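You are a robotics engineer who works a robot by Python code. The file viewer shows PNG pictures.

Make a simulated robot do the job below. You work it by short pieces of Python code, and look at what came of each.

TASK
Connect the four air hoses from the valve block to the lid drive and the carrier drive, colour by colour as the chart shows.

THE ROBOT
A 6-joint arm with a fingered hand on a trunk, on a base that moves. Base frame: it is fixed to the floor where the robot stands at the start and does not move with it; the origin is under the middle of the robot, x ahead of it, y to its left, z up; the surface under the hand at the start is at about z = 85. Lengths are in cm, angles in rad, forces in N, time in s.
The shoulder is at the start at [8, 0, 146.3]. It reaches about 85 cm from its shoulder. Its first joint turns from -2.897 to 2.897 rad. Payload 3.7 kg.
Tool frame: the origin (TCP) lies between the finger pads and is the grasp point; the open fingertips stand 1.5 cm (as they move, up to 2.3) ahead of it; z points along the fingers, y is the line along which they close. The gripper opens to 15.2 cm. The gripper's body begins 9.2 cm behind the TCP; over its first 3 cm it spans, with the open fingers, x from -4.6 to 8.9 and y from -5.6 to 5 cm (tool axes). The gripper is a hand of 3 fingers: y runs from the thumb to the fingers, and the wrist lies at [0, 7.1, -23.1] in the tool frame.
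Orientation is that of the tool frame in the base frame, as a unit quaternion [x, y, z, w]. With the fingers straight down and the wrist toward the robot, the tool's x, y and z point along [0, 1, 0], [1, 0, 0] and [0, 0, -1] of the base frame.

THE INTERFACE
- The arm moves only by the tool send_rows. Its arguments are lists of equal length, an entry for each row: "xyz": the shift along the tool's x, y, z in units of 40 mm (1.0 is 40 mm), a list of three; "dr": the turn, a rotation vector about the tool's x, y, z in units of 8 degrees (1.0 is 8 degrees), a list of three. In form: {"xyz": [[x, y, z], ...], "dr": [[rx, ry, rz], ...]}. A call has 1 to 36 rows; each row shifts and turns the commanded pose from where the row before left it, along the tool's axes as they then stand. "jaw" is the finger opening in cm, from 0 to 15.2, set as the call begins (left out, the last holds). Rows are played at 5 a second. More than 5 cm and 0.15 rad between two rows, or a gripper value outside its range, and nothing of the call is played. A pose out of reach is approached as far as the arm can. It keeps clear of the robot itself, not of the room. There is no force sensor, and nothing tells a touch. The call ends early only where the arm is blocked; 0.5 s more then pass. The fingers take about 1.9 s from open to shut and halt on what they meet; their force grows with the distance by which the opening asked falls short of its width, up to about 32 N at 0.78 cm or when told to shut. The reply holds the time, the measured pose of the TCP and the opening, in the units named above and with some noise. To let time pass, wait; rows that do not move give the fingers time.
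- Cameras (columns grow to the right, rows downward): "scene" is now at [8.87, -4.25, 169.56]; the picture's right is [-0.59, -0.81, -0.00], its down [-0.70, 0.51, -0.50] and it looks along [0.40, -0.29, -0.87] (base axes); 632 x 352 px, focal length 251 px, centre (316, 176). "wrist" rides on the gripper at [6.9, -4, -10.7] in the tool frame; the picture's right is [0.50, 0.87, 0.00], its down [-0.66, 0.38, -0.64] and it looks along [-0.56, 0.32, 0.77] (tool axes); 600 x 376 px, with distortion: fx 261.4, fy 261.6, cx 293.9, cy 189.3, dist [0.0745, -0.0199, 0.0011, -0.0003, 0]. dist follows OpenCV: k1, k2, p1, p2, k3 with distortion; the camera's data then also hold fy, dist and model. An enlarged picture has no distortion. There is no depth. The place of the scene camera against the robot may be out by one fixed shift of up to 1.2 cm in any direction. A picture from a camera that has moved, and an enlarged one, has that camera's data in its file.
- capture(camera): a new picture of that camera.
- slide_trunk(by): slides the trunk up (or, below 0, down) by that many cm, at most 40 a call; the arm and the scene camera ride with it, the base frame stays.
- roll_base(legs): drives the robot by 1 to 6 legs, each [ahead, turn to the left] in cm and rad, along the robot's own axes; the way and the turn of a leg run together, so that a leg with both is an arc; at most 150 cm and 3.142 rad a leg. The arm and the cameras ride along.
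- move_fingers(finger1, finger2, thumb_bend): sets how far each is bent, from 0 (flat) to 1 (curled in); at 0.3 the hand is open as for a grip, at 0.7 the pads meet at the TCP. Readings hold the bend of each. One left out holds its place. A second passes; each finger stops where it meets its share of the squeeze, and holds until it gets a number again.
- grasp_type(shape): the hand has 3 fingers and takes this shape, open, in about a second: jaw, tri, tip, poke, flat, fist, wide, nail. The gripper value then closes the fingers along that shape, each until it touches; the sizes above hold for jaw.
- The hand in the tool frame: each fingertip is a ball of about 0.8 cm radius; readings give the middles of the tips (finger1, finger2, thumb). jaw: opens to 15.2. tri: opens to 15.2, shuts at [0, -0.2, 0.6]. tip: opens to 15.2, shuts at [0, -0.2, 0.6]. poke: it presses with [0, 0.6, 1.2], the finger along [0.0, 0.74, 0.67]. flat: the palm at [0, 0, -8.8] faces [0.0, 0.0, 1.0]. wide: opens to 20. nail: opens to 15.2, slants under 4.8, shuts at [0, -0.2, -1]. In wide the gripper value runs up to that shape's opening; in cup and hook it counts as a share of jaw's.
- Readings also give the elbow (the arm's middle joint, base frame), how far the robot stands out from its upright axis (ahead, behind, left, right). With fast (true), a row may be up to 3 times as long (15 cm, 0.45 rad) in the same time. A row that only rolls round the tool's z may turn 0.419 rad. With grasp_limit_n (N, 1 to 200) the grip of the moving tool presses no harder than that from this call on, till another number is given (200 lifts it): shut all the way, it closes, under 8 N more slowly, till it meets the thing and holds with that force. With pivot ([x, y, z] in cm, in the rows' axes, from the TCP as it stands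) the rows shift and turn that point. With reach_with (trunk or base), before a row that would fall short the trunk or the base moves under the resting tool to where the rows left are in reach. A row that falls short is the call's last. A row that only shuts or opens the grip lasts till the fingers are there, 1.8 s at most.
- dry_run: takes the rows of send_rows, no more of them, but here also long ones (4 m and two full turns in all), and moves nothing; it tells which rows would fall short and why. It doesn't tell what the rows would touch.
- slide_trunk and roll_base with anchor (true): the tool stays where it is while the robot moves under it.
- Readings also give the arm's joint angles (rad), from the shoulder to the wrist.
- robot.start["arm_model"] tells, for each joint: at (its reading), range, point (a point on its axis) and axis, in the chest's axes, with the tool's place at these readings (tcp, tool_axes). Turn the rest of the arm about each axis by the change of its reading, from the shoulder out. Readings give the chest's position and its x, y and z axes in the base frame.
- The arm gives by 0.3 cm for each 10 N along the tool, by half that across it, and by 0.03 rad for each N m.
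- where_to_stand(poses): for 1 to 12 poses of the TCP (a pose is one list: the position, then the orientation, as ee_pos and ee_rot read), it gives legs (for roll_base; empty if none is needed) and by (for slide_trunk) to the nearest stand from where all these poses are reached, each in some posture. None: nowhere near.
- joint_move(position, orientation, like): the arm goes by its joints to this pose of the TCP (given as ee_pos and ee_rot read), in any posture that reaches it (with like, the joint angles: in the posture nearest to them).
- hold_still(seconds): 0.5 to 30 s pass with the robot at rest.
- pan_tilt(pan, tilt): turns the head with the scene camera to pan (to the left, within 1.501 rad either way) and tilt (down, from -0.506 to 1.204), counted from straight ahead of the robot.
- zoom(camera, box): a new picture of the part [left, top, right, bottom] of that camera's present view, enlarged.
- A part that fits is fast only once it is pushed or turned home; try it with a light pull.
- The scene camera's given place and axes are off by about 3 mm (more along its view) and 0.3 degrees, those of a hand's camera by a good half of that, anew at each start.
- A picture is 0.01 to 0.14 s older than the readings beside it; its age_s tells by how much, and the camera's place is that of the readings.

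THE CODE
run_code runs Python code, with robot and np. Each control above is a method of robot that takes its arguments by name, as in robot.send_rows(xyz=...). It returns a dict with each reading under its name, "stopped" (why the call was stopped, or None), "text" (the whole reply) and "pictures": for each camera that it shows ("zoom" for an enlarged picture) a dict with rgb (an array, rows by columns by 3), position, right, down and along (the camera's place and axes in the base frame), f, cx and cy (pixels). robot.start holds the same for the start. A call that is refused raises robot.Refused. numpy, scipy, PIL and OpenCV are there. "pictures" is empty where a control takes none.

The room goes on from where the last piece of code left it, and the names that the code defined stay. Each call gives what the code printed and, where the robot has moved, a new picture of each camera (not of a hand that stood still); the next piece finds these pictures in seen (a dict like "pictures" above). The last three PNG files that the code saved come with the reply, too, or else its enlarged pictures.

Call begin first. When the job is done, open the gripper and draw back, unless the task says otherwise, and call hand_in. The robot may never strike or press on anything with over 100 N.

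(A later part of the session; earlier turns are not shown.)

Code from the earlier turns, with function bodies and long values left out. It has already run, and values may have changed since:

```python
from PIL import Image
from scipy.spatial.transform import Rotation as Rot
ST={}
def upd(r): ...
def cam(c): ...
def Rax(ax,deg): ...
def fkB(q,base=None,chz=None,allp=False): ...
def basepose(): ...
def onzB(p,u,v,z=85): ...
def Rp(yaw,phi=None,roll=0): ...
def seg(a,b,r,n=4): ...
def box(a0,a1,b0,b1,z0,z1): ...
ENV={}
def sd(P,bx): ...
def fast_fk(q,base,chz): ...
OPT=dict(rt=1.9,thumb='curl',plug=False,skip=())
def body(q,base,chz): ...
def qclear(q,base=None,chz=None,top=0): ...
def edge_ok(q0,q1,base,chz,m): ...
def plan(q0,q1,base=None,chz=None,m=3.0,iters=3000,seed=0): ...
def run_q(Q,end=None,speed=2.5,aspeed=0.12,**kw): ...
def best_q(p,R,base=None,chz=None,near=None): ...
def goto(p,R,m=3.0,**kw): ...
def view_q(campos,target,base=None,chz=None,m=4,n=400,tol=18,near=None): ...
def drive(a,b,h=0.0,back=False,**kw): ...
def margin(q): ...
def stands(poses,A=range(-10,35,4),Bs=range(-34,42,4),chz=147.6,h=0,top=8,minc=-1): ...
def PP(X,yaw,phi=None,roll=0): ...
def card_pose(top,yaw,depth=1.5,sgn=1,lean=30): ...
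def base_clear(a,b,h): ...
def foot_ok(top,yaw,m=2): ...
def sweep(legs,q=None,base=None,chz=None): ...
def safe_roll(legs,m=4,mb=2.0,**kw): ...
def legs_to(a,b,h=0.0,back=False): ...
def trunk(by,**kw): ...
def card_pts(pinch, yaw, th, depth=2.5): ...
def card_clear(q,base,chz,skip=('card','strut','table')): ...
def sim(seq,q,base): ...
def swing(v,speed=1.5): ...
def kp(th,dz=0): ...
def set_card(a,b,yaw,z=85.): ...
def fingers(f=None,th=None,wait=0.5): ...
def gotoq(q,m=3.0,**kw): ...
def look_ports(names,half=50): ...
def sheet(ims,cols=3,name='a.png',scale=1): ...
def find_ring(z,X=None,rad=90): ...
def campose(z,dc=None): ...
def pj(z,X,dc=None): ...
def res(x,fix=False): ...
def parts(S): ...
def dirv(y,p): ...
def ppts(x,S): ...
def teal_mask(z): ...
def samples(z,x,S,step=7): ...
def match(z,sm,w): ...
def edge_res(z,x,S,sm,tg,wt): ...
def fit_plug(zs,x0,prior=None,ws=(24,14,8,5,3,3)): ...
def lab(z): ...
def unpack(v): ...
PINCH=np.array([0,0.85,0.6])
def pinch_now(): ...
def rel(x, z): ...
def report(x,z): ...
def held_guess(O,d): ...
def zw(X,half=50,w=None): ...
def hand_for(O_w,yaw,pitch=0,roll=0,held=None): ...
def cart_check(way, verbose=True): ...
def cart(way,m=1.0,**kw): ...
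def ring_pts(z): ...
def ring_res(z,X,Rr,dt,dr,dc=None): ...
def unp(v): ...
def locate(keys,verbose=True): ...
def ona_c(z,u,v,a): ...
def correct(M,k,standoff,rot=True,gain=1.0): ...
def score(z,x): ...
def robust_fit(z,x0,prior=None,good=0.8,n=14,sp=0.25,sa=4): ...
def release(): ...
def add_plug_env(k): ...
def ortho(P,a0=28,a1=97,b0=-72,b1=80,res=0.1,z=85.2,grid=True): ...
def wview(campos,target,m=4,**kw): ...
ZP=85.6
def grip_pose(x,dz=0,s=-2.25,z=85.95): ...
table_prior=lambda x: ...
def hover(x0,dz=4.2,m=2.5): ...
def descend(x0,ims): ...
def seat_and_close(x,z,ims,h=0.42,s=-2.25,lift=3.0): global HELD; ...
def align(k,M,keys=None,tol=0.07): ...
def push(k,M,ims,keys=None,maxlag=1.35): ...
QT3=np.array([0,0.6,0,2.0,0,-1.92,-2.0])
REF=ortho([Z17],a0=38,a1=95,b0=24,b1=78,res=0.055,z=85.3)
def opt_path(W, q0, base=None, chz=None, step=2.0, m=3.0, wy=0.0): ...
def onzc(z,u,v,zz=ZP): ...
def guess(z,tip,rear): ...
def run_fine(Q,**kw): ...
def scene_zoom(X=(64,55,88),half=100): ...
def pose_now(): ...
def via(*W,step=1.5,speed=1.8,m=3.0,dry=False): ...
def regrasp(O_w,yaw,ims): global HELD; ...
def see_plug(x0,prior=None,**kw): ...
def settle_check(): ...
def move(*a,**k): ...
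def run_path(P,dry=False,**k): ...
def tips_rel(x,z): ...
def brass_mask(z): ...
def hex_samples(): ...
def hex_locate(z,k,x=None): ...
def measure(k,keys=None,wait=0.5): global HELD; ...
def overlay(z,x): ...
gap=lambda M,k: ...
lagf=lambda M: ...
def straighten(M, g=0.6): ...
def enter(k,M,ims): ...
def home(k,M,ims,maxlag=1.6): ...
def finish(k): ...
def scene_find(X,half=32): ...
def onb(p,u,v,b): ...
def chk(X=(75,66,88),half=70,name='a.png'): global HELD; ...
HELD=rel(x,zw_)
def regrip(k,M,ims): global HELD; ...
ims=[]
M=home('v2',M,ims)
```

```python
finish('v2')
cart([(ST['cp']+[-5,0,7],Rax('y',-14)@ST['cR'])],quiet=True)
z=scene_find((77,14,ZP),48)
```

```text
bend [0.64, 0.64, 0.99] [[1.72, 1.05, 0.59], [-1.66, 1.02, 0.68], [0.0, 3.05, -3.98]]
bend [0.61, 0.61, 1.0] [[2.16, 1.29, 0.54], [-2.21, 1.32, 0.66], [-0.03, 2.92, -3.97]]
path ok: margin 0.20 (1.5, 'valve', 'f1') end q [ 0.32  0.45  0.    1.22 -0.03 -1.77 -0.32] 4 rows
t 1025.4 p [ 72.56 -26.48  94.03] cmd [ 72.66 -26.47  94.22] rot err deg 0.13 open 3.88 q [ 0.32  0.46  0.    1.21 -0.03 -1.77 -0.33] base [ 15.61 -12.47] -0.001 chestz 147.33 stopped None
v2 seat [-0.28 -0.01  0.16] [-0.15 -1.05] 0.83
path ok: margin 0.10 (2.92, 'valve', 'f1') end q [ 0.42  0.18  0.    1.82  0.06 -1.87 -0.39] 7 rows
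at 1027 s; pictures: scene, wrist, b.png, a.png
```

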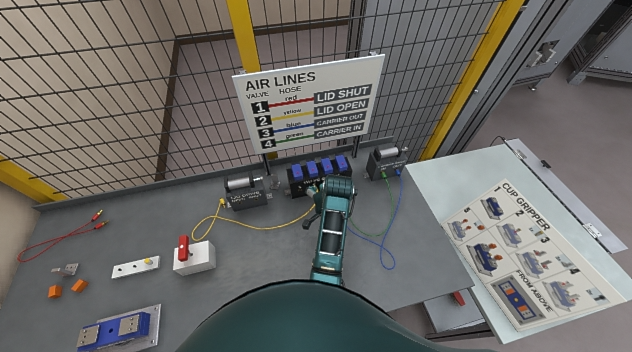

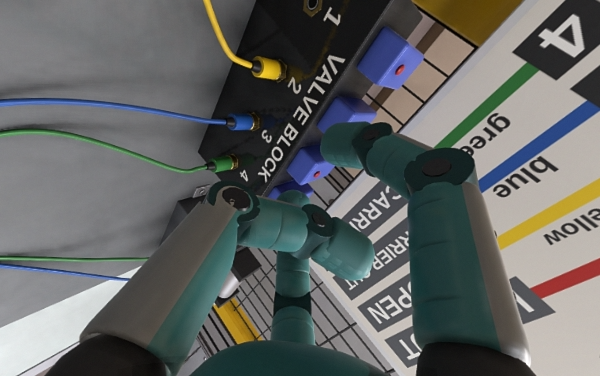

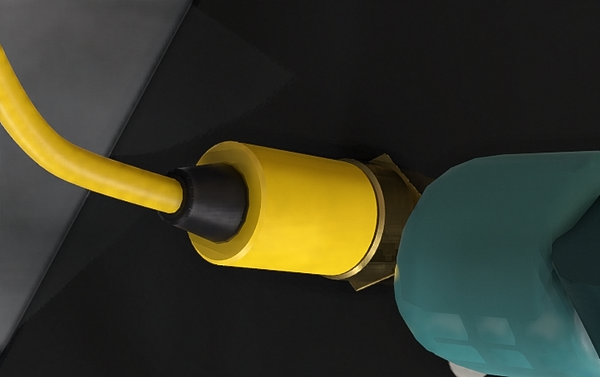

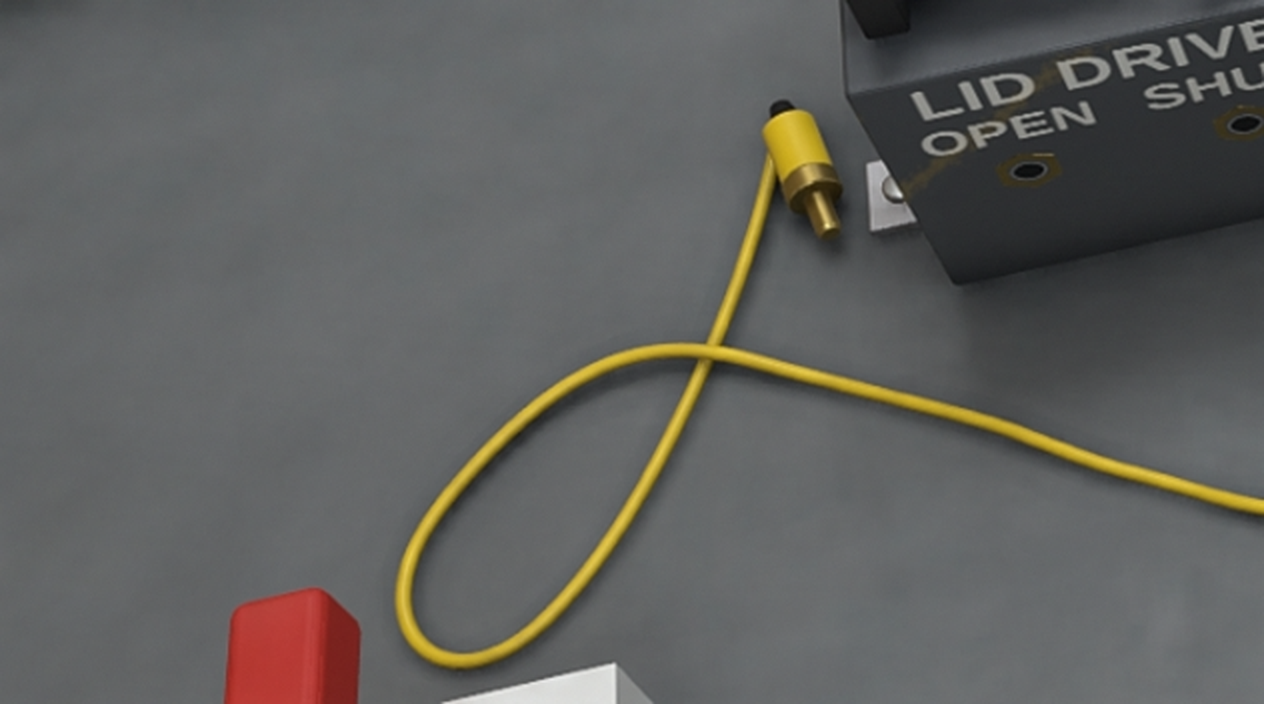

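```python
xt=guess(z,(829/2,232/2),(781/2,104/2));print(xt,np.degrees(xt[3]))
for n,uv in [('drive corner',(956,285)),('tab',(873,231)),('tab',(867,163)),('cross',(708,352)),('apex',(440,655)),('hose',(770,170))]: print(n,onzc(z,uv[0]/2,uv[1]/2,85.0))
ENV['tab']=box(79,82.2,5,7.8,84.8,85.5);ENV['lip']=box(92.3,96,-68,76.5,84.8,89)
rk=[PP([84.3,b,zz],-90) for b,zz in ((7.4,86.3),(7.4,92),(15,86.3))]
for chz in (147.3,143,139):
    print(chz,stands(rk,A=range(14,34,2),Bs=range(0,24,3),chz=chz,top=40)[::4])
print(stands([PP([a,1.7,zz],0) for a,zz in ((70,90.8),(75,90.3),(72.5,94))],A=range(14,34,2),Bs=range(0,24,3),chz=147.3,top=40))
```

```text
len 4.936724495246106
[81.07  8.65 85.6  -2.89  0.02] -165.56372634290273
drive corner [77.43  4.94 85.  ]
tab [79.83  7.21 85.  ]
tab [82.21  7.28 85.  ]
cross [76.98 12.   85.  ]
apex [69.43 19.24 85.  ]
hose [82.68 10.1  85.  ]
147.3 [(0.35, 32, 18), (0.22, 32, 9), (0.09, 32, 6)]
143 [(0.29, 28, 18), (0.27, 30, 6), (0.24, 30, 18), (0.22, 32, 0), (0.19, 32, 15), (-0.0, 26, 18)]
139 [(0.23, 26, 12), (0.21, 30, 0), (0.18, 30, 3), (0.15, 30, 6), (0.13, 32, 3), (0.1, 30, 15), (0.08, 32, 9), (0.05, 32, 18), (0.01, 28, 0)]
[(0.17, 16, 21), (0.17, 14, 18), (0.16, 14, 15), (0.14, 16, 18), (0.13, 18, 21), (0.13, 14, 12), (0.12, 14, 9), (0.11, 16, 15), (0.11, 14, 6), (0.1, 18, 18), (0.1, 14, 3), (0.1, 14, 0), (0.09, 20, 21), (0.09, 16, 12), (0.07, 18, 15), (0.07, 16, 9), (0.06, 22, 21), (0.06, 20, 18), (0.06, 16, 6), (0.06, 16, 3), (0.06, 16, 0), (0.05, 18, 12), (0.04, 20, 15), (0.04, 18, 9), (0.03, 24, 21), (0.03, 22, 18), (0.03, 18, 6), (0.02, 20, 12), (0.02, 18, 3), (0.02, 18, 0), (0.01, 26, 21), (0.01, 24, 18), (0.01, 22, 15), (0.01, 20, 9), (-0.0, 20, 6), (-0.01, 28, 21), (-0.01, 26, 18), (-0.01, 24, 15), (-0.01, 22, 12), (-0.01, 20,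 3)]
at 1027 s; pictures: none, as the robot has not moved
```

```python
OPT.update(rt=0.85,plug=False)
def tipspose(X,yaw,phi):
    R=Rp(yaw,phi);return np.array(X,float)-R@np.array([0,0.4,0.6]),R
bs=(29,12,0)
for yaw in (-90,-82,-75):
  for phi in (30,42,50):
    for chz in (143,):
        q=best_q(*tipspose([84.0,7.4,86.05],yaw,phi),base=bs,chz=chz,near=np.array([0,0.4,0,1.2,0,-1.5,1.5]))
        print(yaw,phi,chz,None if q is None else ('%.2f'%margin(q),qclear(q,bs,chz,top=4)))
OPT.update(rt=2.6)
gotoq(QT3,m=4,quiet=True)
L=legs_to(14,12,0);print(L,sweep(L))
```

```text
-90 30 143 ('0.44', [(0.0, 'fence', 'cam'), (0.35, 'tab', 'f2'), (0.36, 'table', 'f1'), (0.86, 'lid', 'f2')])
-90 42 143 ('0.28', [(0.0, 'fence', 'cam'), (0.36, 'tab', 'f2'), (0.37, 'table', 'f1'), (0.67, 'lip', 'cam')])
-90 50 143 ('0.02', [(-0.6, 'lip', 'cam'), (-0.0, 'fence', 'cam'), (0.18, 'table', 'th'), (0.36, 'tab', 'f2')])
-82 30 143 ('0.45', [(0.36, 'tab', 'f2'), (0.36, 'table', 'f1'), (0.47, 'lid', 'f2'), (1.56, 'fence', 'cam')])
-82 42 143 ('0.43', [(0.36, 'tab', 'f2'), (0.37, 'table', 'f1'), (0.93, 'lid', 'f2'), (1.69, 'lip', 'cam')])
-82 50 143 ('0.29', [(0.18, 'table', 'th'), (0.36, 'tab', 'f2'), (0.63, 'lip', 'cam'), (1.13, 'lid', 'f2')])
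-75 30 143 ('0.41', [(0.14, 'lid', 'f2'), (0.36, 'table', 'f1'), (0.38, 'tab', 'f2'), (3.02, 'fence', 'cam')])
-75 42 143 ('0.51', [(0.37, 'table', 'f1'), (0.38, 'tab', 'f2'), (0.59, 'lid', 'f2'), (2.9, 'lip', 'cam')])
-75 50 143 ('0.45', [(0.18, 'table', 'th'), (0.38, 'tab', 'f2'), (0.89, 'lid', 'f2'), (2.19, 'lip', 'cam')])
[[0, np.float64(1.6296296116616649)], [np.float64(24.54019085183616), 0], [0, np.float64(-1.6310341107788846)]] ((-1.72, 'handle', 'f2'), 2.6, array([14., 12., -0.]))
at 1031 s; pictures: scene, wrist
```

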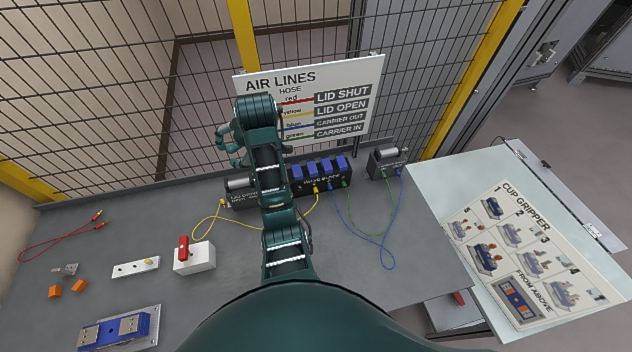

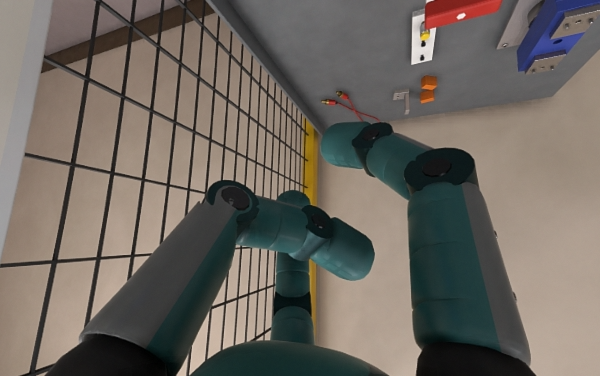

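```python
L=legs_to(12,12,0,back=True);print(L);safe_roll(L)
(a,b,h),_=basepose()
q=best_q(*tipspose([a+46,b+6,110],-60,65),near=np.array([0,0.4,0,1.2,0,-1.5,1.5]));print(q);gotoq(q,m=5,quiet=True)
safe_roll([[0,-h],[29-a,0]])
trunk(143-basepose()[1])
upd(robot.pan_tilt(pan=0.0,tilt=1.0))
```

```text
[[0, np.float64(-1.4311852429203356)], [np.float64(-24.741268734383823), 0], [0, np.float64(1.429780743803116)]]
sweep ((12.97, 'chart', 'f2'), 5.0, array([12., 12.,  0.]))
t 1040.1 p [ 69.3   20.13 122.12] cmd [ 69.3   20.13 122.12] rot err deg 0.0 open 3.9 q [ 0.01  0.6   0.    2.    0.01 -1.92 -2.  ] base [11.85 11.66] 0.002 chestz 147.33 stopped None
chest ((np.float64(11.676324394742037), np.float64(11.346111608333139), np.float64(0.0023253485828221843)), np.float64(147.33)) stands out [60.1, 26.8, 30.4, 30.4]
None
Traceback (most recent call last):
  File "code25", line 46, in plan
    m=min(m,qclear(q0,base,chz)-0.05,qclear(q1,base,chz)-0.05)
                                     ~~~~~~^^^^^^^^^^^^^
  File "code25", line 26, in qclear
    P,r,N=body(q,base,chz)
          ~~~~^^^^^^^^^^^^
  File "code25", line 21, in body
    S,N=HS[key];p,R,sh,el,wr,f0=fast_fk(q,base,chz)
                                ~~~~~~~^^^^^^^^^^^^
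  File "code25", line 8, in fast_fk
    R1=Rc@RZ(-q[0]);R2=R1@RY(-q[1]);el=sh+R2@np.array([3.5,0,-34.13]);R3=R1@RY(-q[1]-q[3]);wr=el+R3@np.array([-3.5,0,-26.17])
              ~^^^
IndexError: too many indices for array: array is 0-dimensional, but 1 were indexed
at 1040 s; pictures: scene, wrist
```

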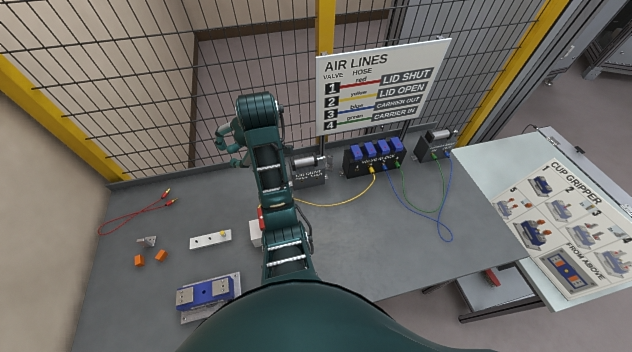

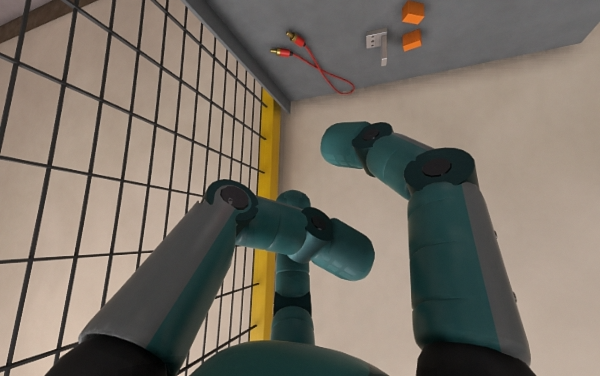

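```python
q=np.array([-0.1,0.35,0,2.15,0,-1.9,1.3]);print(fkB(q)[0],qclear(q,top=2),sweep([[17.3,0]],q=q))
gotoq(q,m=5,quiet=True)
safe_roll([[17.3,0]])
trunk(143-basepose()[1])
upd(robot.pan_tilt(pan=0.0,tilt=1.0))
```

```text
[ 68.42   7.28 118.43] [(17.65, 'keyh', 'th'), (20.23, 'lidcyl', 'f2')] ((5.14, 'fence', 'f1'), 8.9, array([28.98, 11.39,  0.  ]))
sweep ((5.37, 'fence', 'f1'), 8.9, array([28.96, 11.4 ,  0.  ]))
t 1047.8 p [ 85.     7.31 118.71] cmd [ 85.     7.31 118.71] rot err deg 0.0 open 3.9 q [-0.1   0.35  0.    2.16 -0.   -1.9   1.3 ] base [28.81 11.1 ] 0.004 chestz 147.28 stopped None
chest ((np.float64(28.225481531317723), np.float64(11.52693768202302), np.float64(0.001687239214298919)), np.float64(147.28)) stands out [59.7, 26.8, 30.4, 30.4]
t 1049.0 p [ 85.23   7.25 114.32] cmd [ 85.23   7.25 114.32] rot err deg 0.0 open 3.9 q [-0.1   0.34  0.    2.16 -0.   -1.9   1.3 ] base [28.82 11.1 ] 0.004 chestz 143.23 stopped None
at 1050 s; pictures: scene, wrist
```

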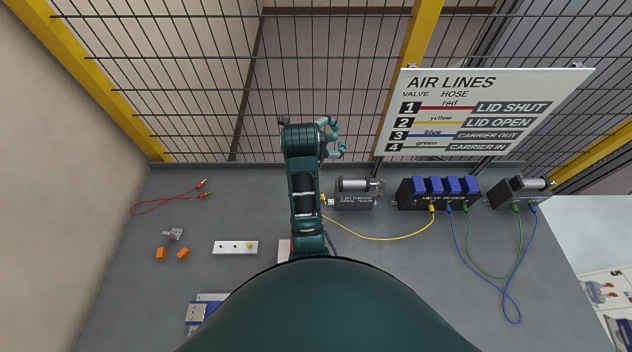

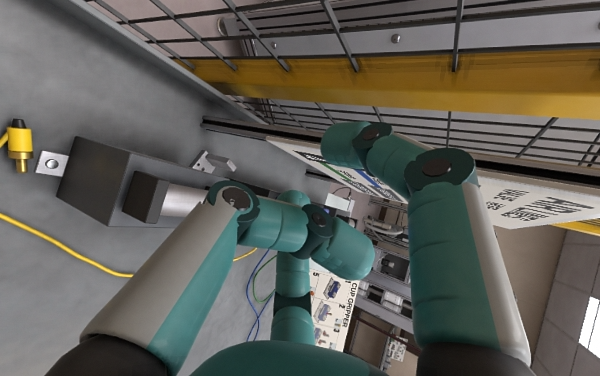

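```python
fingers(0.70,wait=0.5);OPT.update(rt=0.85)
q=best_q(*tipspose([82.5,11,93],-78,42));print(q,qclear(q,top=3));gotoq(q,m=2.5,quiet=True)
upd(robot.hold_still(seconds=0.5));w=cam('wrist')
z=zw(xt[:3]-dirv(xt[3],0)*1,90);x,med,fr=robust_fit(z,xt,table_prior);print(x,np.degrees(x[3:]),fr)
Image.fromarray(overlay(z,x)).resize((1200,752)).save('a.png')
```

```text
bend [0.7, 0.7, 1.0] [[0.89, 0.51, 0.59], [-0.77, 0.48, 0.57], [-0.01, 2.94, -4.15]]
[-0.23  0.46  0.    1.28 -0.04 -1.74  1.58] [(4.21, 'fence', 'cam'), (4.34, 'lid', 'f2'), (5.05, 'lidcyl', 'f2')]
[80.52  8.79 85.56 -2.88  0.03] [-164.89    1.45] 0.9603960396039604
at 1055 s; pictures: scene, wrist, a.png
```

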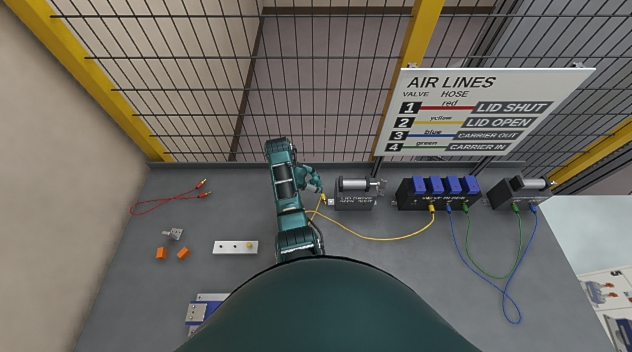

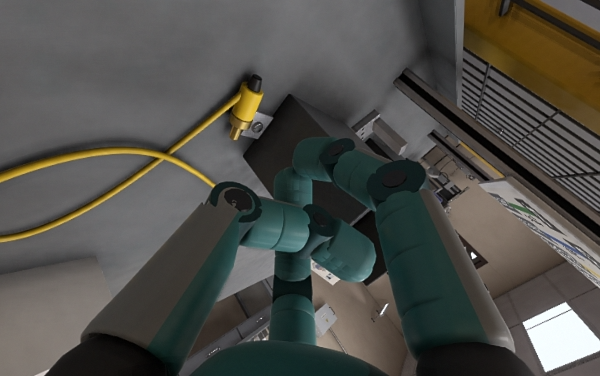

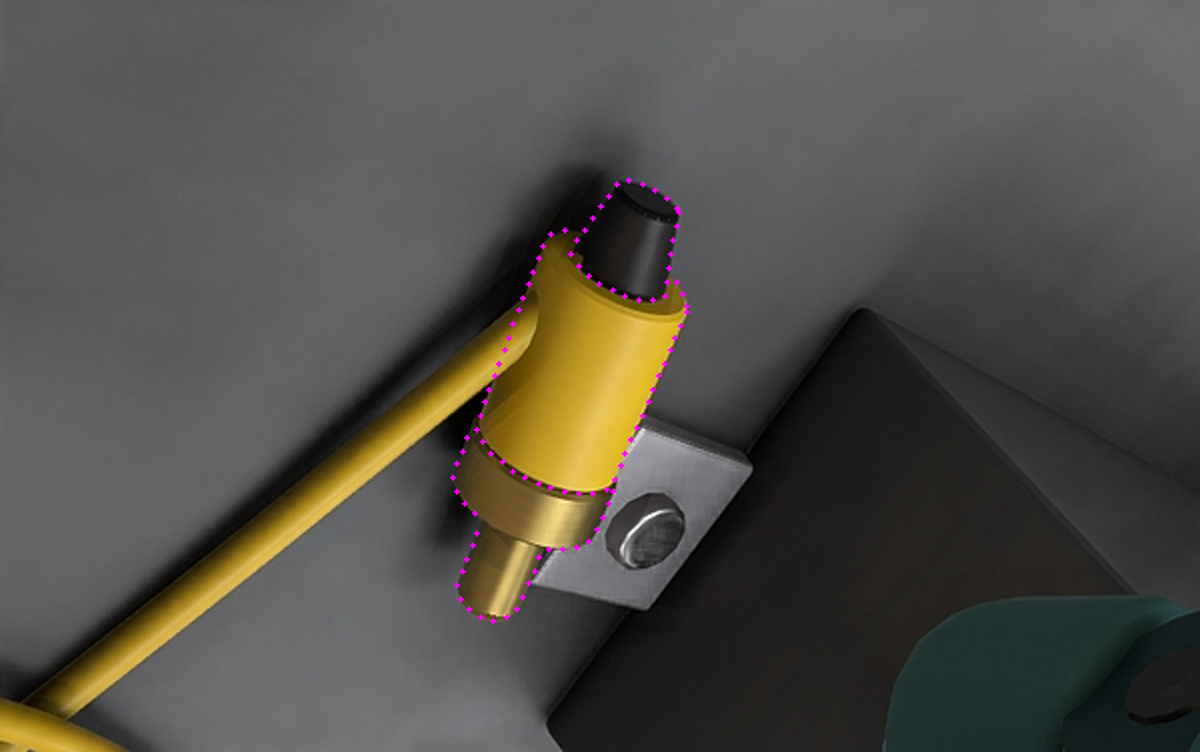

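```python
for uv in [(862,310),(548,722)]: print(onzc(z,uv[0]/2,uv[1]/2,84.85))
ims=[]
cart([tipspose([83.6,7.8,89],-78,42),tipspose([83.6,7.7,86.15],-78,42)],m=0.3,quiet=True)
ims.append(cam('wrist')['rgb'])
for X in ([83.6,10,86.1],[83.2,12.3,86.1],[82.3,14.3,86.1]):
    move(*tipspose(X,-78,42),step=0.6,quiet=True);ims.append(cam('wrist')['rgb'])
sheet(ims,2)
```

```text
[83.89  5.17 84.85]
[77.13  5.22 84.85]
path ok: margin 0.27 (0.11, 'tab', 'f2') end q [-0.15  0.5   0.    0.95 -0.04 -1.45  1.52] 7 rows
Traceback (most recent call last):
  File "code171", line 3, in <module>
    cart([tipspose([83.6,7.8,89],-78,42),tipspose([83.6,7.7,86.15],-78,42)],m=0.3,quiet=True)
    ~~~~^^^^^^^^^^^^^^^^^^^^^^^^^^^^^^^^^^^^^^^^^^^^^^^^^^^^^^^^^^^^^^^^^^^^^^^^^^^^^^^^^^^^^
  File "code68", line 22, in cart
    c=cart_check(way);assert c is not None and c[1]>=m and c[2]>-0.035,'bad path'
                             ^^^^^^^^^^^^^^^^^^^^^^^^^^^^^^^^^^^^^^^^^
AssertionError: bad path
at 1055 s; pictures: none, as the robot has not moved
```

```python
ims=[]
cart([tipspose([83.9,7.9,89],-78,42),tipspose([83.9,7.8,86.2],-78,42)],m=0.25,quiet=True)
ims.append(cam('wrist')['rgb'])
for X in ([83.8,10,86.1],[83.3,12.3,86.1],[82.4,14.3,86.1]):
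    move(*tipspose(X,-78,42),step=0.6,quiet=True);ims.append(cam('wrist')['rgb'])
sheet(ims,2)
```

```text
path ok: margin 0.27 (0.37, 'tab', 'f2') end q [-0.15  0.51  0.    0.93 -0.04 -1.44  1.52] 7 rows
at 1061 s; pictures: scene, wrist, a.png
```

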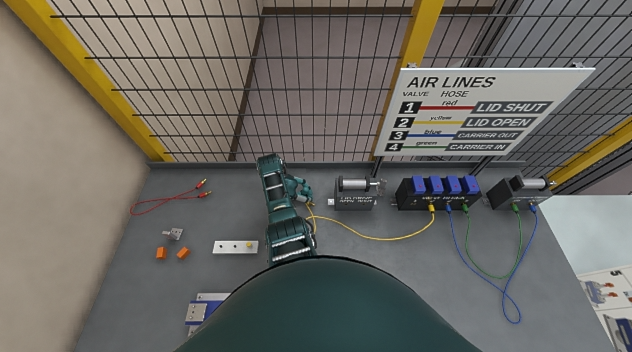

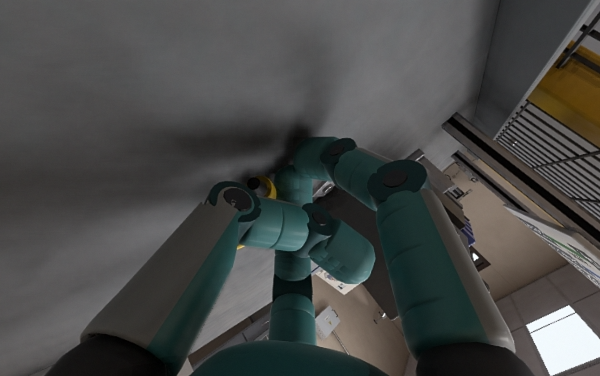

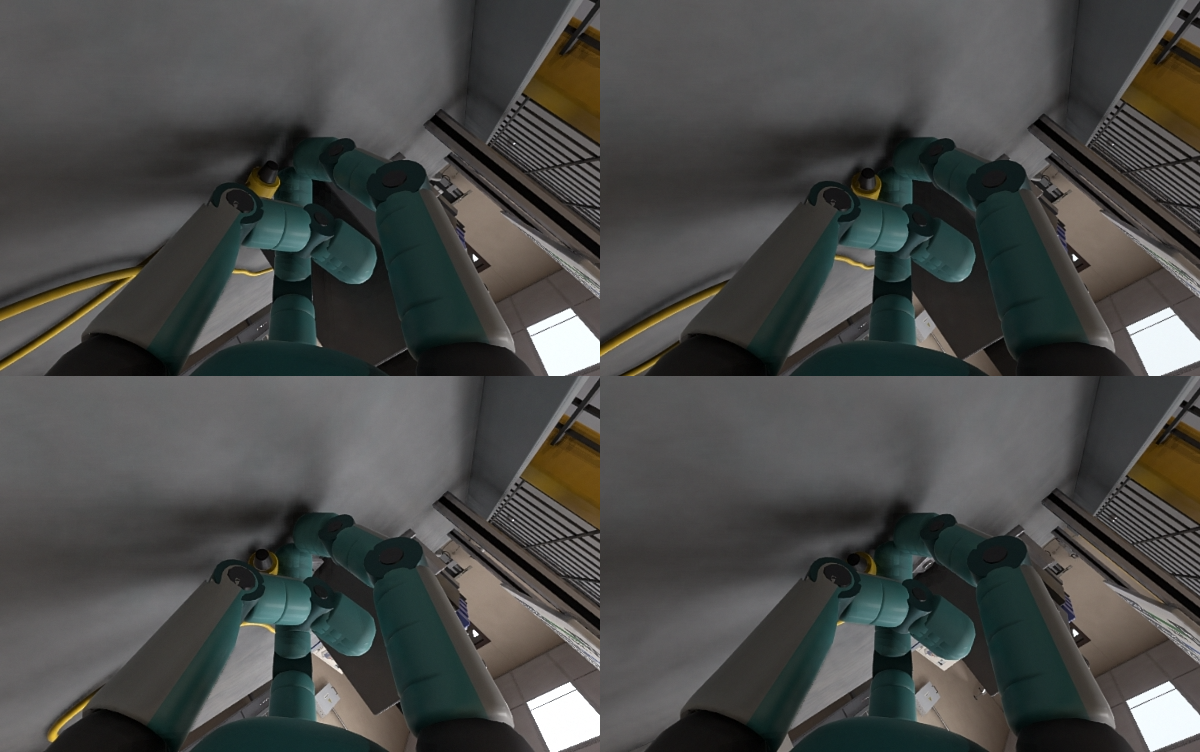

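```python
cart([tipspose([82.8,13.9,87.5],-78,42),tipspose([81,17,93],-78,42)],m=0.2,quiet=True)
upd(robot.hold_still(seconds=0.5));w=cam('wrist')
z=zw([80.5,15,85.6],110);Image.fromarray(z['rgb']).resize((1200,752)).save('a.png')
```

```text
path ok: margin 0.23 (1.82, 'table', 'f1') end q [-0.37  0.47  0.    1.27 -0.03 -1.74  1.72] 7 rows
at 1063 s; pictures: scene, wrist, a.png
```

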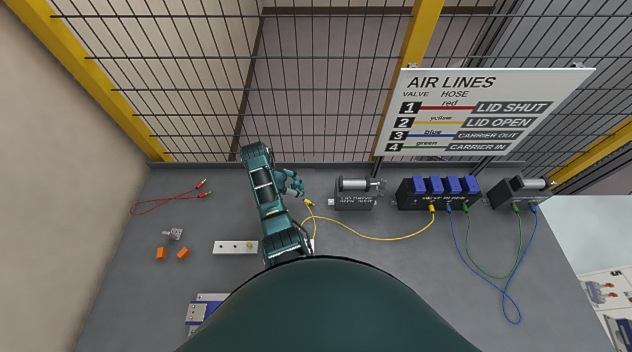

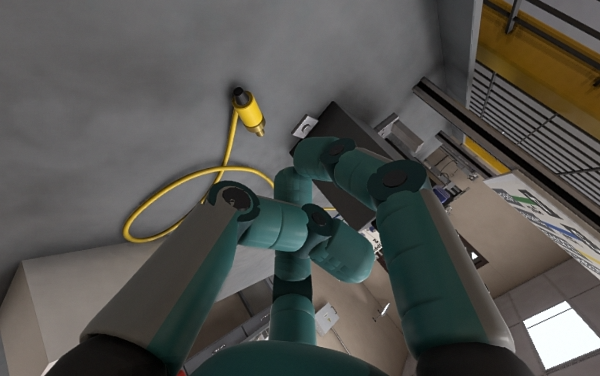

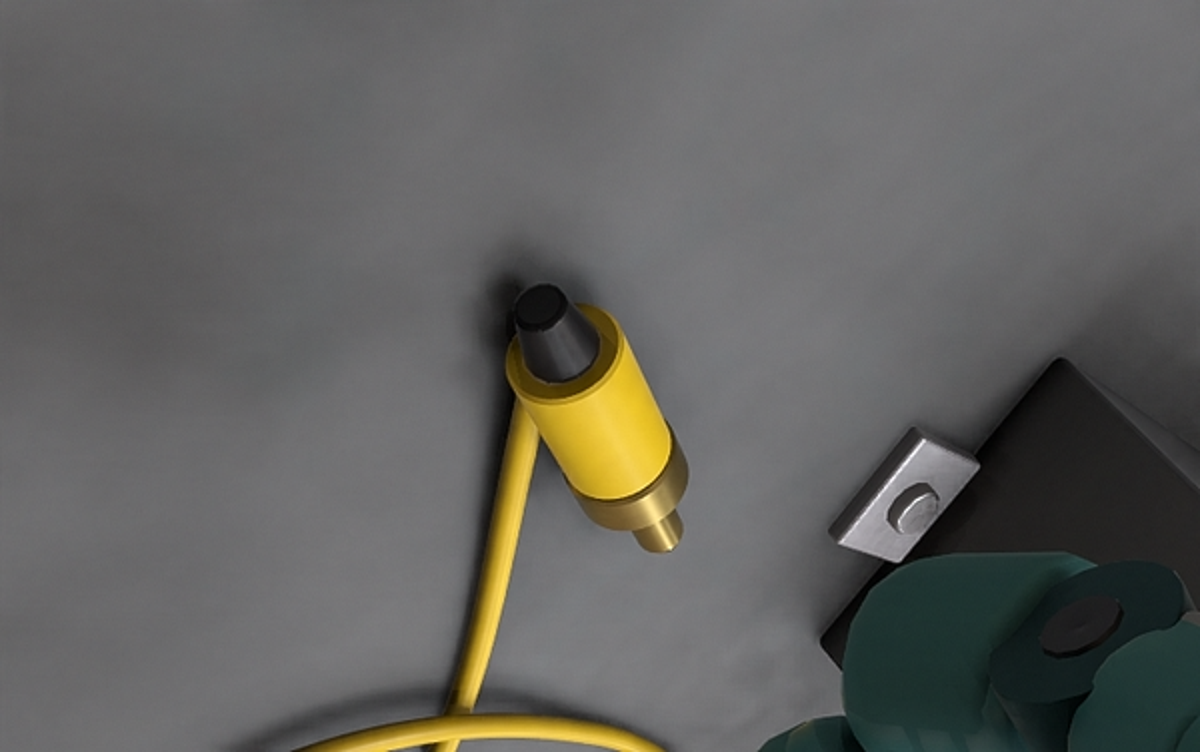

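```python
xt=guess(z,(660/2,535/2),(541/2,305/2));x,med,fr=robust_fit(z,xt,table_prior);print(x,np.degrees(x[3:]),fr);xt=x
d=dirv(x[3],0);print('tip',x[:3]+d*1.4,'rear',x[:3]-d*3.6)
for uv in [(525,420),(495,580),(460,715),(640,745)]: print(onzc(z,uv[0]/2,uv[1]/2,85.15))
o=ortho([w],62,92,0,30,res=0.035,z=85.3);Image.fromarray(o).save('a.png')
```

```text
len 5.037748625652933
[79.49 13.56 85.78 -2.07  0.  ] [-118.79    0.26] 0.96
tip [78.82 12.33 85.78] rear [81.23 16.71 85.78]
[79.57 15.23 85.15]
[77.08 13.96 85.15]
[74.49 12.84 85.15]
[74.16  8.22 85.15]
at 1063 s; pictures: a.png
```

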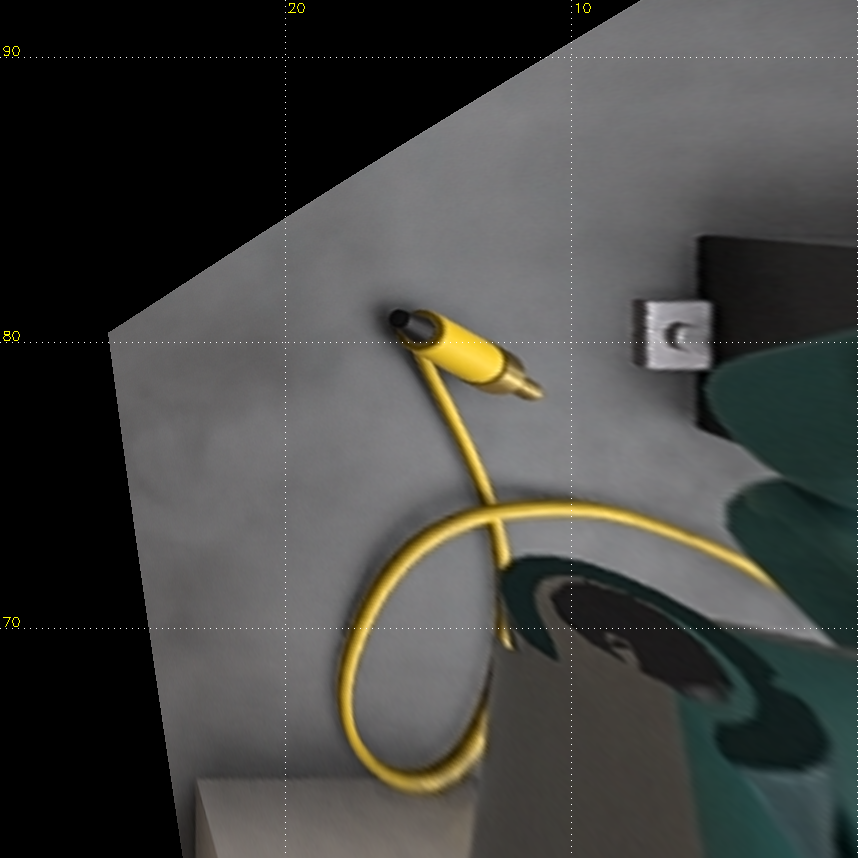

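```python
def tip1pose(X,yaw=-50,phi=35):
    R=Rp(yaw,phi);return np.array(X,float)-R@np.array([0.85,0.5,0.6]),R
def arcp(ang,R=3.7,C=(80.7,15.7),z=86.1): return [C[0]+R*np.cos(np.radians(ang)),C[1]+R*np.sin(np.radians(ang)),z]
cart([tip1pose([77.6,13.2,89]),tip1pose([77.6,13.2,86.2])],m=0.25,quiet=True)
ims=[cam('wrist')['rgb']]
for an in (-115,-85,-55):
    move(*tip1pose(arcp(an-15)),step=0.6,quiet=True);move(*tip1pose(arcp(an)),step=0.6,quiet=True);ims.append(cam('wrist')['rgb'])
sheet(ims,2)
```

```text
path ok: margin 0.15 (-0.26, 'key', 'palm') end q [-0.21  0.17  0.    1.5   0.08 -1.71  1.09] 10 rows
Traceback (most recent call last):
  File "code175", line 4, in <module>
    cart([tip1pose([77.6,13.2,89]),tip1pose([77.6,13.2,86.2])],m=0.25,quiet=True)
    ~~~~^^^^^^^^^^^^^^^^^^^^^^^^^^^^^^^^^^^^^^^^^^^^^^^^^^^^^^^^^^^^^^^^^^^^^^^^^
  File "code68", line 22, in cart
    c=cart_check(way);assert c is not None and c[1]>=m and c[2]>-0.035,'bad path'
                             ^^^^^^^^^^^^^^^^^^^^^^^^^^^^^^^^^^^^^^^^^
AssertionError: bad path
at 1063 s; pictures: none, as the robot has not moved
```

```python
for yaw,phi in [(-50,22),(-60,22),(-65,28),(-50,15)]:
    print(yaw,phi,end=' ');OPT['skip']=('table',)
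    cart_check([tip1pose([77.6,13.2,89],yaw,phi),tip1pose([77.6,13.2,86.2],yaw,phi)]+[tip1pose(arcp(a),yaw,phi) for a in range(-130,-50,15)])
OPT['skip']=()
```

```text
-50 22 path ok: margin 0.01 (1.46, 'key', 'palm') end q [-0.06  0.43  0.    1.15  0.26 -1.77  0.96] 17 rows
-60 22 path ok: margin 0.06 (2.12, 'tab', 'f2') end q [-0.07  0.44  0.    1.13  0.28 -1.71  1.14] 15 rows
-65 28 path ok: margin 0.14 (2.3, 'key', 'palm') end q [-0.13  0.42  0.    1.15  0.2  -1.64  1.27] 14 rows
-50 15 no ik at [76.54 13.14 89.45] q [-0.06  0.32  0.    1.47  0.34 -1.99  1.1 ]
at 1063 s; pictures: none, as the robot has not moved
```

```python
T=lambda X:tip1pose(X,-62,27)
cart([T([77.6,13.2,89]),T([77.6,13.2,86.2])],m=0.25,quiet=True)
ims=[cam('wrist')['rgb']]
for an in (-115,-85,-55):
    move(*T(arcp(an-15)),step=0.6,quiet=True);move(*T(arcp(an)),step=0.6,quiet=True);ims.append(cam('wrist')['rgb'])
sheet(ims,2)
```

```text
path ok: margin 0.11 (0.47, 'table', 'f1') end q [-0.14  0.25  0.    1.43  0.22 -1.75  1.26] 8 rows
at 1070 s; pictures: scene, wrist, a.png
```

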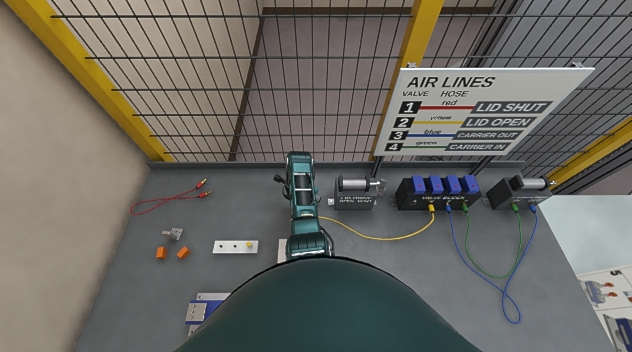

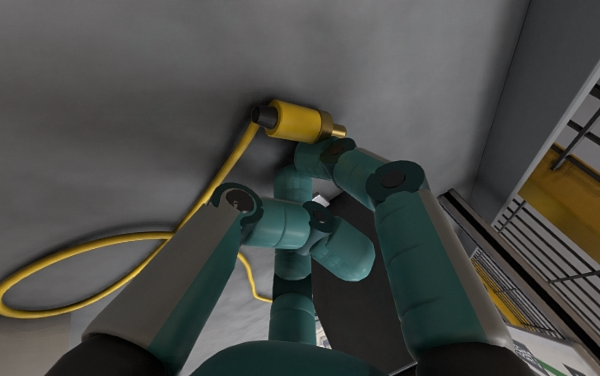

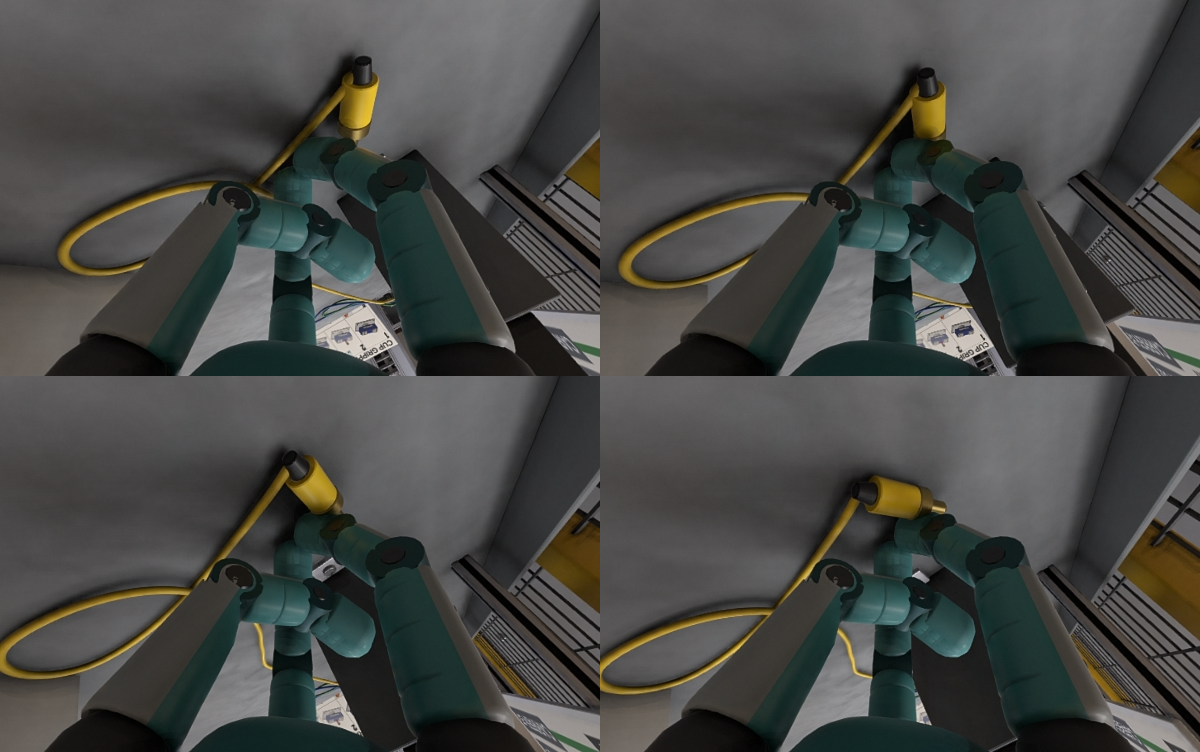

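```python
for an in (-42,-28): move(*T(arcp(an,R=3.4)),step=0.6,quiet=True)
move(ST['cp']+[-0.4,-0.5,0.3],quiet=True)
cart([(ST['cp']+[-1.5,1,4.5],ST['cR'])],m=0.2,quiet=True)
fingers(0.615,wait=0.5);OPT.update(rt=2.6)
w=cam('wrist');z=zw([82,15,85.6],100);Image.fromarray(z['rgb']).resize((1200,752)).save('a.png')
```

```text
path ok: margin 0.12 (1.79, 'table', 'f1') end q [-0.16  0.39  0.    1.39  0.22 -1.85  1.3 ] 5 rows
bend [0.61, 0.61, 1.0] [[2.19, 1.29, 0.6], [-2.17, 1.27, 0.58], [-0.01, 2.91, -3.87]]
at 1076 s; pictures: scene, wrist, a.png
```

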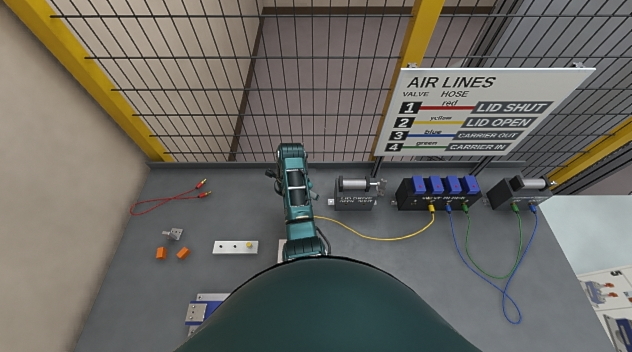

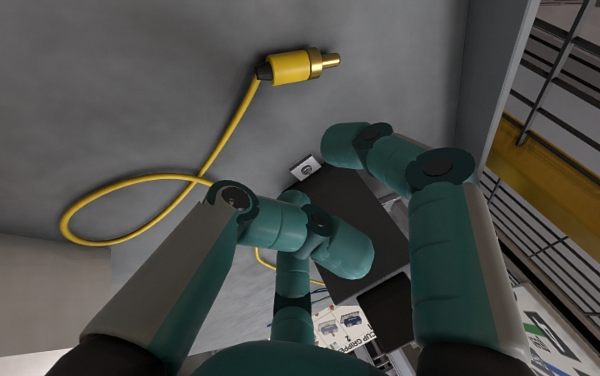

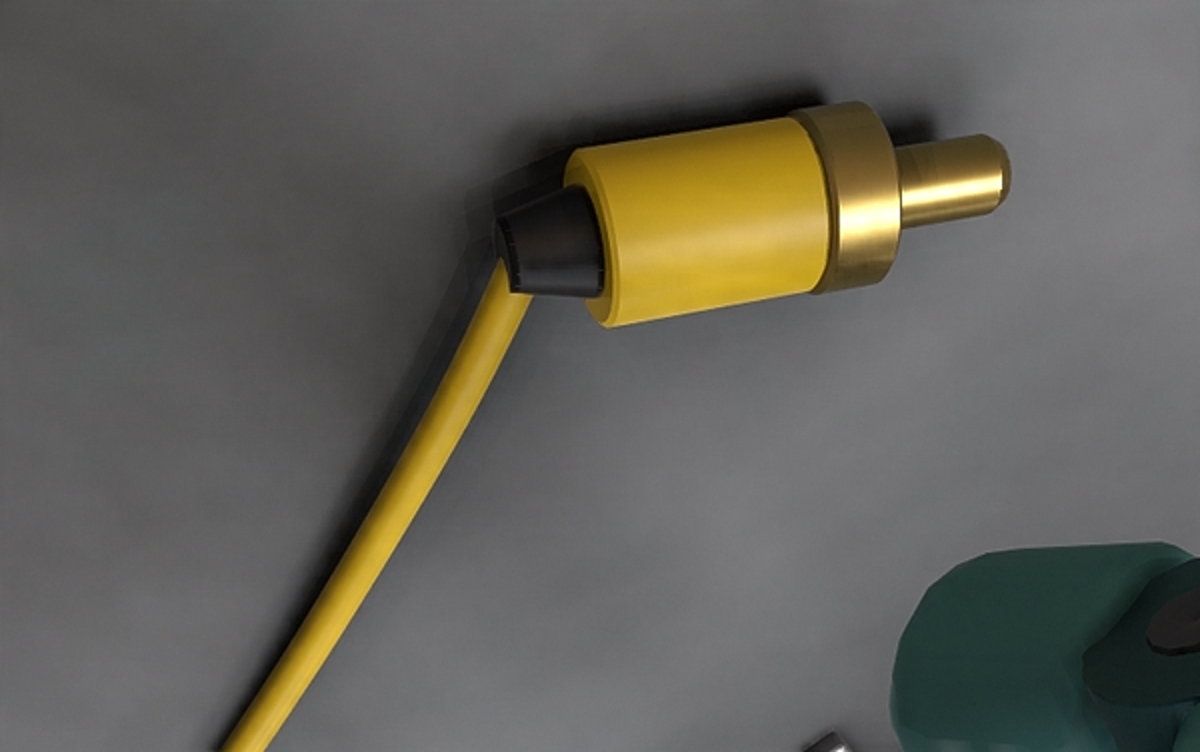

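```python
xt=guess(z,(1005/2,172/2),(505/2,250/2));print(xt,np.degrees(xt[3]))
for dz in (4.2,0):
    q=best_q(*grip_pose(xt,dz));print(q,margin(q),qclear(q,top=3))
cart([grip_pose(xt,4.2)],m=1.5,quiet=True);upd(robot.hold_still(seconds=0.5))
ims=[];x,z=descend(xt,ims);sheet(ims,2)
```

```text
len 5.1096637428467755
[85.19 14.85 85.6  -0.58  0.02] -33.271698270211736
[-0.19  0.37  0.    1.38  0.13 -1.87  0.81] 0.09663970395942045 [(4.67, 'table', 'f1'), (5.72, 'keyh', 'fore'), (5.85, 'lid', 'f2')]
[-0.19  0.37  0.    1.21  0.12 -1.71  0.78] 0.25784874965079707 [(0.47, 'table', 'f1'), (4.36, 'tab', 'f2'), (4.51, 'key', 'palm')]
path ok: margin 0.10 (4.67, 'table', 'f1') end q [-0.19  0.37  0.    1.38  0.13 -1.87  0.81] 8 rows
fit med 0.44 score 0.94 plug [85.14 15.01 85.56] yaw,pitch [-32.26   0.9 ] | grip at s=-1.84 axis off (tool) [ 0.05 -2.1   3.79] lean 28.9 side 1.4
path ok: margin 0.13 (2.97, 'table', 'f1') end q [-0.19  0.36  0.    1.32  0.12 -1.81  0.78] 3 rows
t 1079.3 p [82.66 16.55 88.36] cmd [82.36 16.77 88.54] rot err deg 0.12 open 3.8 q [-0.19  0.37  0.    1.31  0.12 -1.8   0.78] base [28.82 11.1 ] 0.004 chestz 143.17 stopped None
fit med 0.48 score 0.90 plug [85.17 14.84 85.62] yaw,pitch [-32.     1.18] | grip at s=-2.07 axis off (tool) [ 0.02 -0.35  0.64] lean 28.7 side 0.3
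at 1081 s; pictures: scene, wrist, a.png
```

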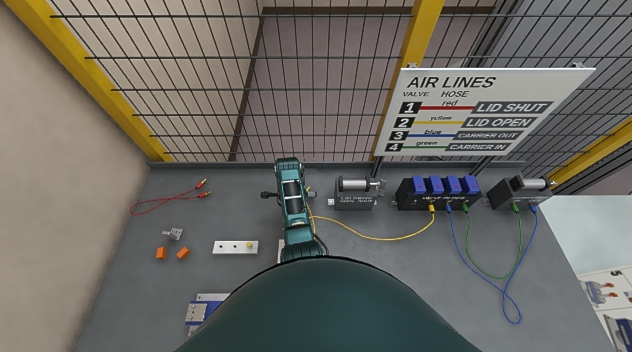

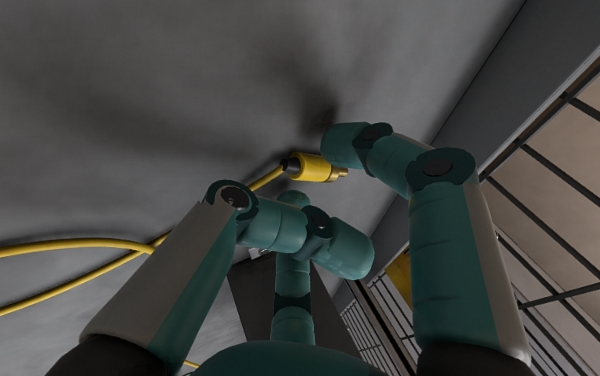

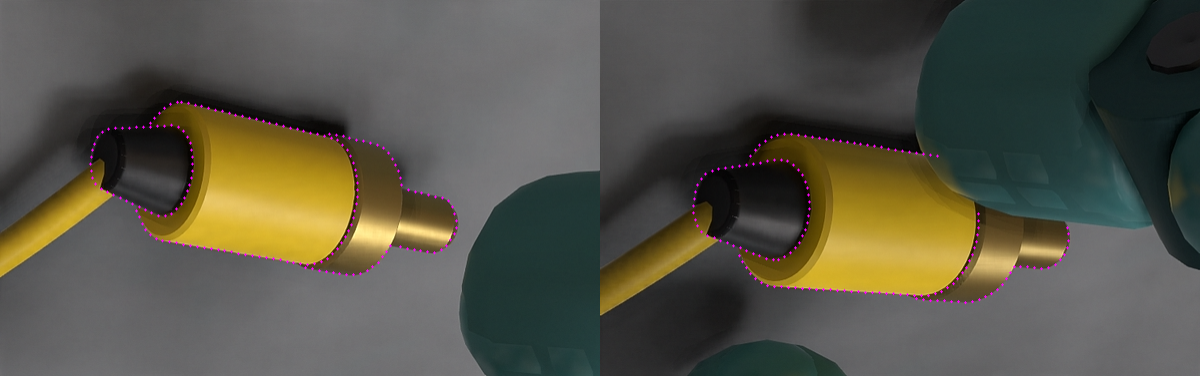

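```python
OPT.update(rt=1.6,plug=True)
bs,chz=basepose();q0=best_q(*grip_pose(x,3))
Q,info=opt_path([(83.3,16,89,2,-32),(82,22,100,35,0),(80,36,112,55,30)],q0,step=5);print(info.round(1))
bs2=(18,bs[1],0)
q1=best_q(*fkB(Q[-1])[:2],base=bs2,chz=147.3,near=Q[-1]);print(q1)
Q2,info=opt_path([(80,36,112,55,30),(80,33,100,35,10),(81,23,95,20,-10),(77,12,93,10,-10),(70.5,7,91.5,3,-5),(70,2,90.5,0,0)],q1,bs2,147.3,step=5);print(info.round(1))
OPT.update(rt=2.6,plug=False)
```

```text
[[ 82.9  18.1  92.8   0.1   7.5 -26.6   0.6   5.5  -0.3   0.3   1.6   0.1  -1.9   0.7]
 [ 82.4  20.3  96.7   0.1  15.9 -19.1   1.8   4.8  -0.3   0.2   1.8  -0.   -1.9   0.7]
 [ 81.9  22.6 100.5   0.   23.9 -10.4   2.2   5.2  -0.4   0.2   1.9  -0.1  -1.9   0.6]
 [ 81.4  25.9 103.4   0.   30.1  -1.4   2.    6.8  -0.5   0.1   2.   -0.1  -1.9   0.4]
 [ 81.   29.3 106.2   0.   35.9   6.7   1.6   8.8  -0.5   0.1   2.1  -0.1  -1.8   0.4]
 [ 80.5  32.7 109.1   0.   41.3  14.2   1.1   9.3  -0.6   0.1   2.2  -0.1  -1.8   0.3]
 [ 80.   36.  112.    0.   46.4  21.1   0.6   9.6  -0.6   0.1   2.2  -0.1  -1.7   0.2]]
[-0.45  0.3   0.    1.74 -0.04 -1.44  0.08]
[[ 80.   34.8 107.3   0.   41.5  20.5  -0.1  10.9  -0.4   0.3   1.6  -0.   -1.4   0.1]
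 [ 80.   33.6 102.5   0.   36.   18.1   0.2   8.7  -0.4   0.3   1.5  -0.   -1.4   0.1]
 [ 80.2  30.9  99.    0.   31.4  13.    0.9   6.   -0.4   0.3   1.4  -0.   -1.4   0.2]
 [ 80.6  26.6  96.8   0.   27.8   5.4   1.4   3.2  -0.3   0.3   1.3  -0.   -1.4   0.2]
 [ 80.9  22.3  94.9   0.2  16.3  -6.6  -0.3   2.9  -0.3   0.5   1.2  -0.   -1.6   0.4]
 [ 79.4  17.8  94.2   0.4  -1.  -17.6  -3.5   2.8  -0.2   0.7   0.9   0.1  -1.8   0.5]
 [ 77.6  13.1  93.4   0.3 -10.7 -20.7  -3.8   2.8  -0.1   0.7   0.7   0.1  -1.8   0.5]
 [ 74.2   9.6  92.6   0.4 -17.3 -23.4  -6.8   2.4  -0.    0.7   0.7   0.1  -1.9   0.5]
 [ 72.1   6.5  91.6   1.7 -20.7 -28.5  -8.3   2.1   0.1   0.8   0.6   0.1  -1.9   0.5]
 [ 69.9   2.   90.3   0.3 -25.2 -22.7  -4.4   2.5   0.2   0.8   0.5   0.1  -1.9   0.2]]
at 1081 s; pictures: none, as the robot has not moved
```

```python
print(onzB(w,112,246,84.85),onzB(w,2,233,84.85))
o=ortho([seen['scene']],50,95,-35,40,res=0.07,z=84.85)
Image.fromarray(REF).save('b.png');print(REF.shape)
OPT.update(rt=1.6,plug=True)
def chk_from(way,bs,chz,qn):
    out=[];p0,R0=way[0];q=qn
    for p1,R1 in way[1:]:
        rv=Rot.from_matrix(R0.T@R1).as_rotvec()
        for s in np.linspace(0,1,6)[1:]:
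            q=best_q(p0+(p1-p0)*s,R0@Rot.from_rotvec(rv*s).as_matrix(),bs,chz,q)
            if q is None: print('no ik',p0+(p1-p0)*s);return
            out.append((round(margin(q),2),qclear(q,bs,chz,top=1)[0]))
        p0,R0=p1,R1
    print(min(o[0] for o in out),min(o[1] for o in out))
way=[PP([80,33,100],10,60),PP([82,24,96],-5,48),PP([79,13,96],-5,42),PP([70.5,7,95],0,38),PP([70,2,91],0,31),PP([75,1.7,90.3],0,30)]
for a in (18,16): chk_from(way,(a,bs[1],0),147.3,q1)
OPT.update(rt=2.6,plug=False)
```

```text
[64.38 12.38 84.85] [63.99 18.47 84.85]
(1037, 982, 3)
0.1 (-1.5, 'lid', 'plug')
0.13 (-1.5, 'lid', 'plug')
at 1081 s; pictures: b.png
```

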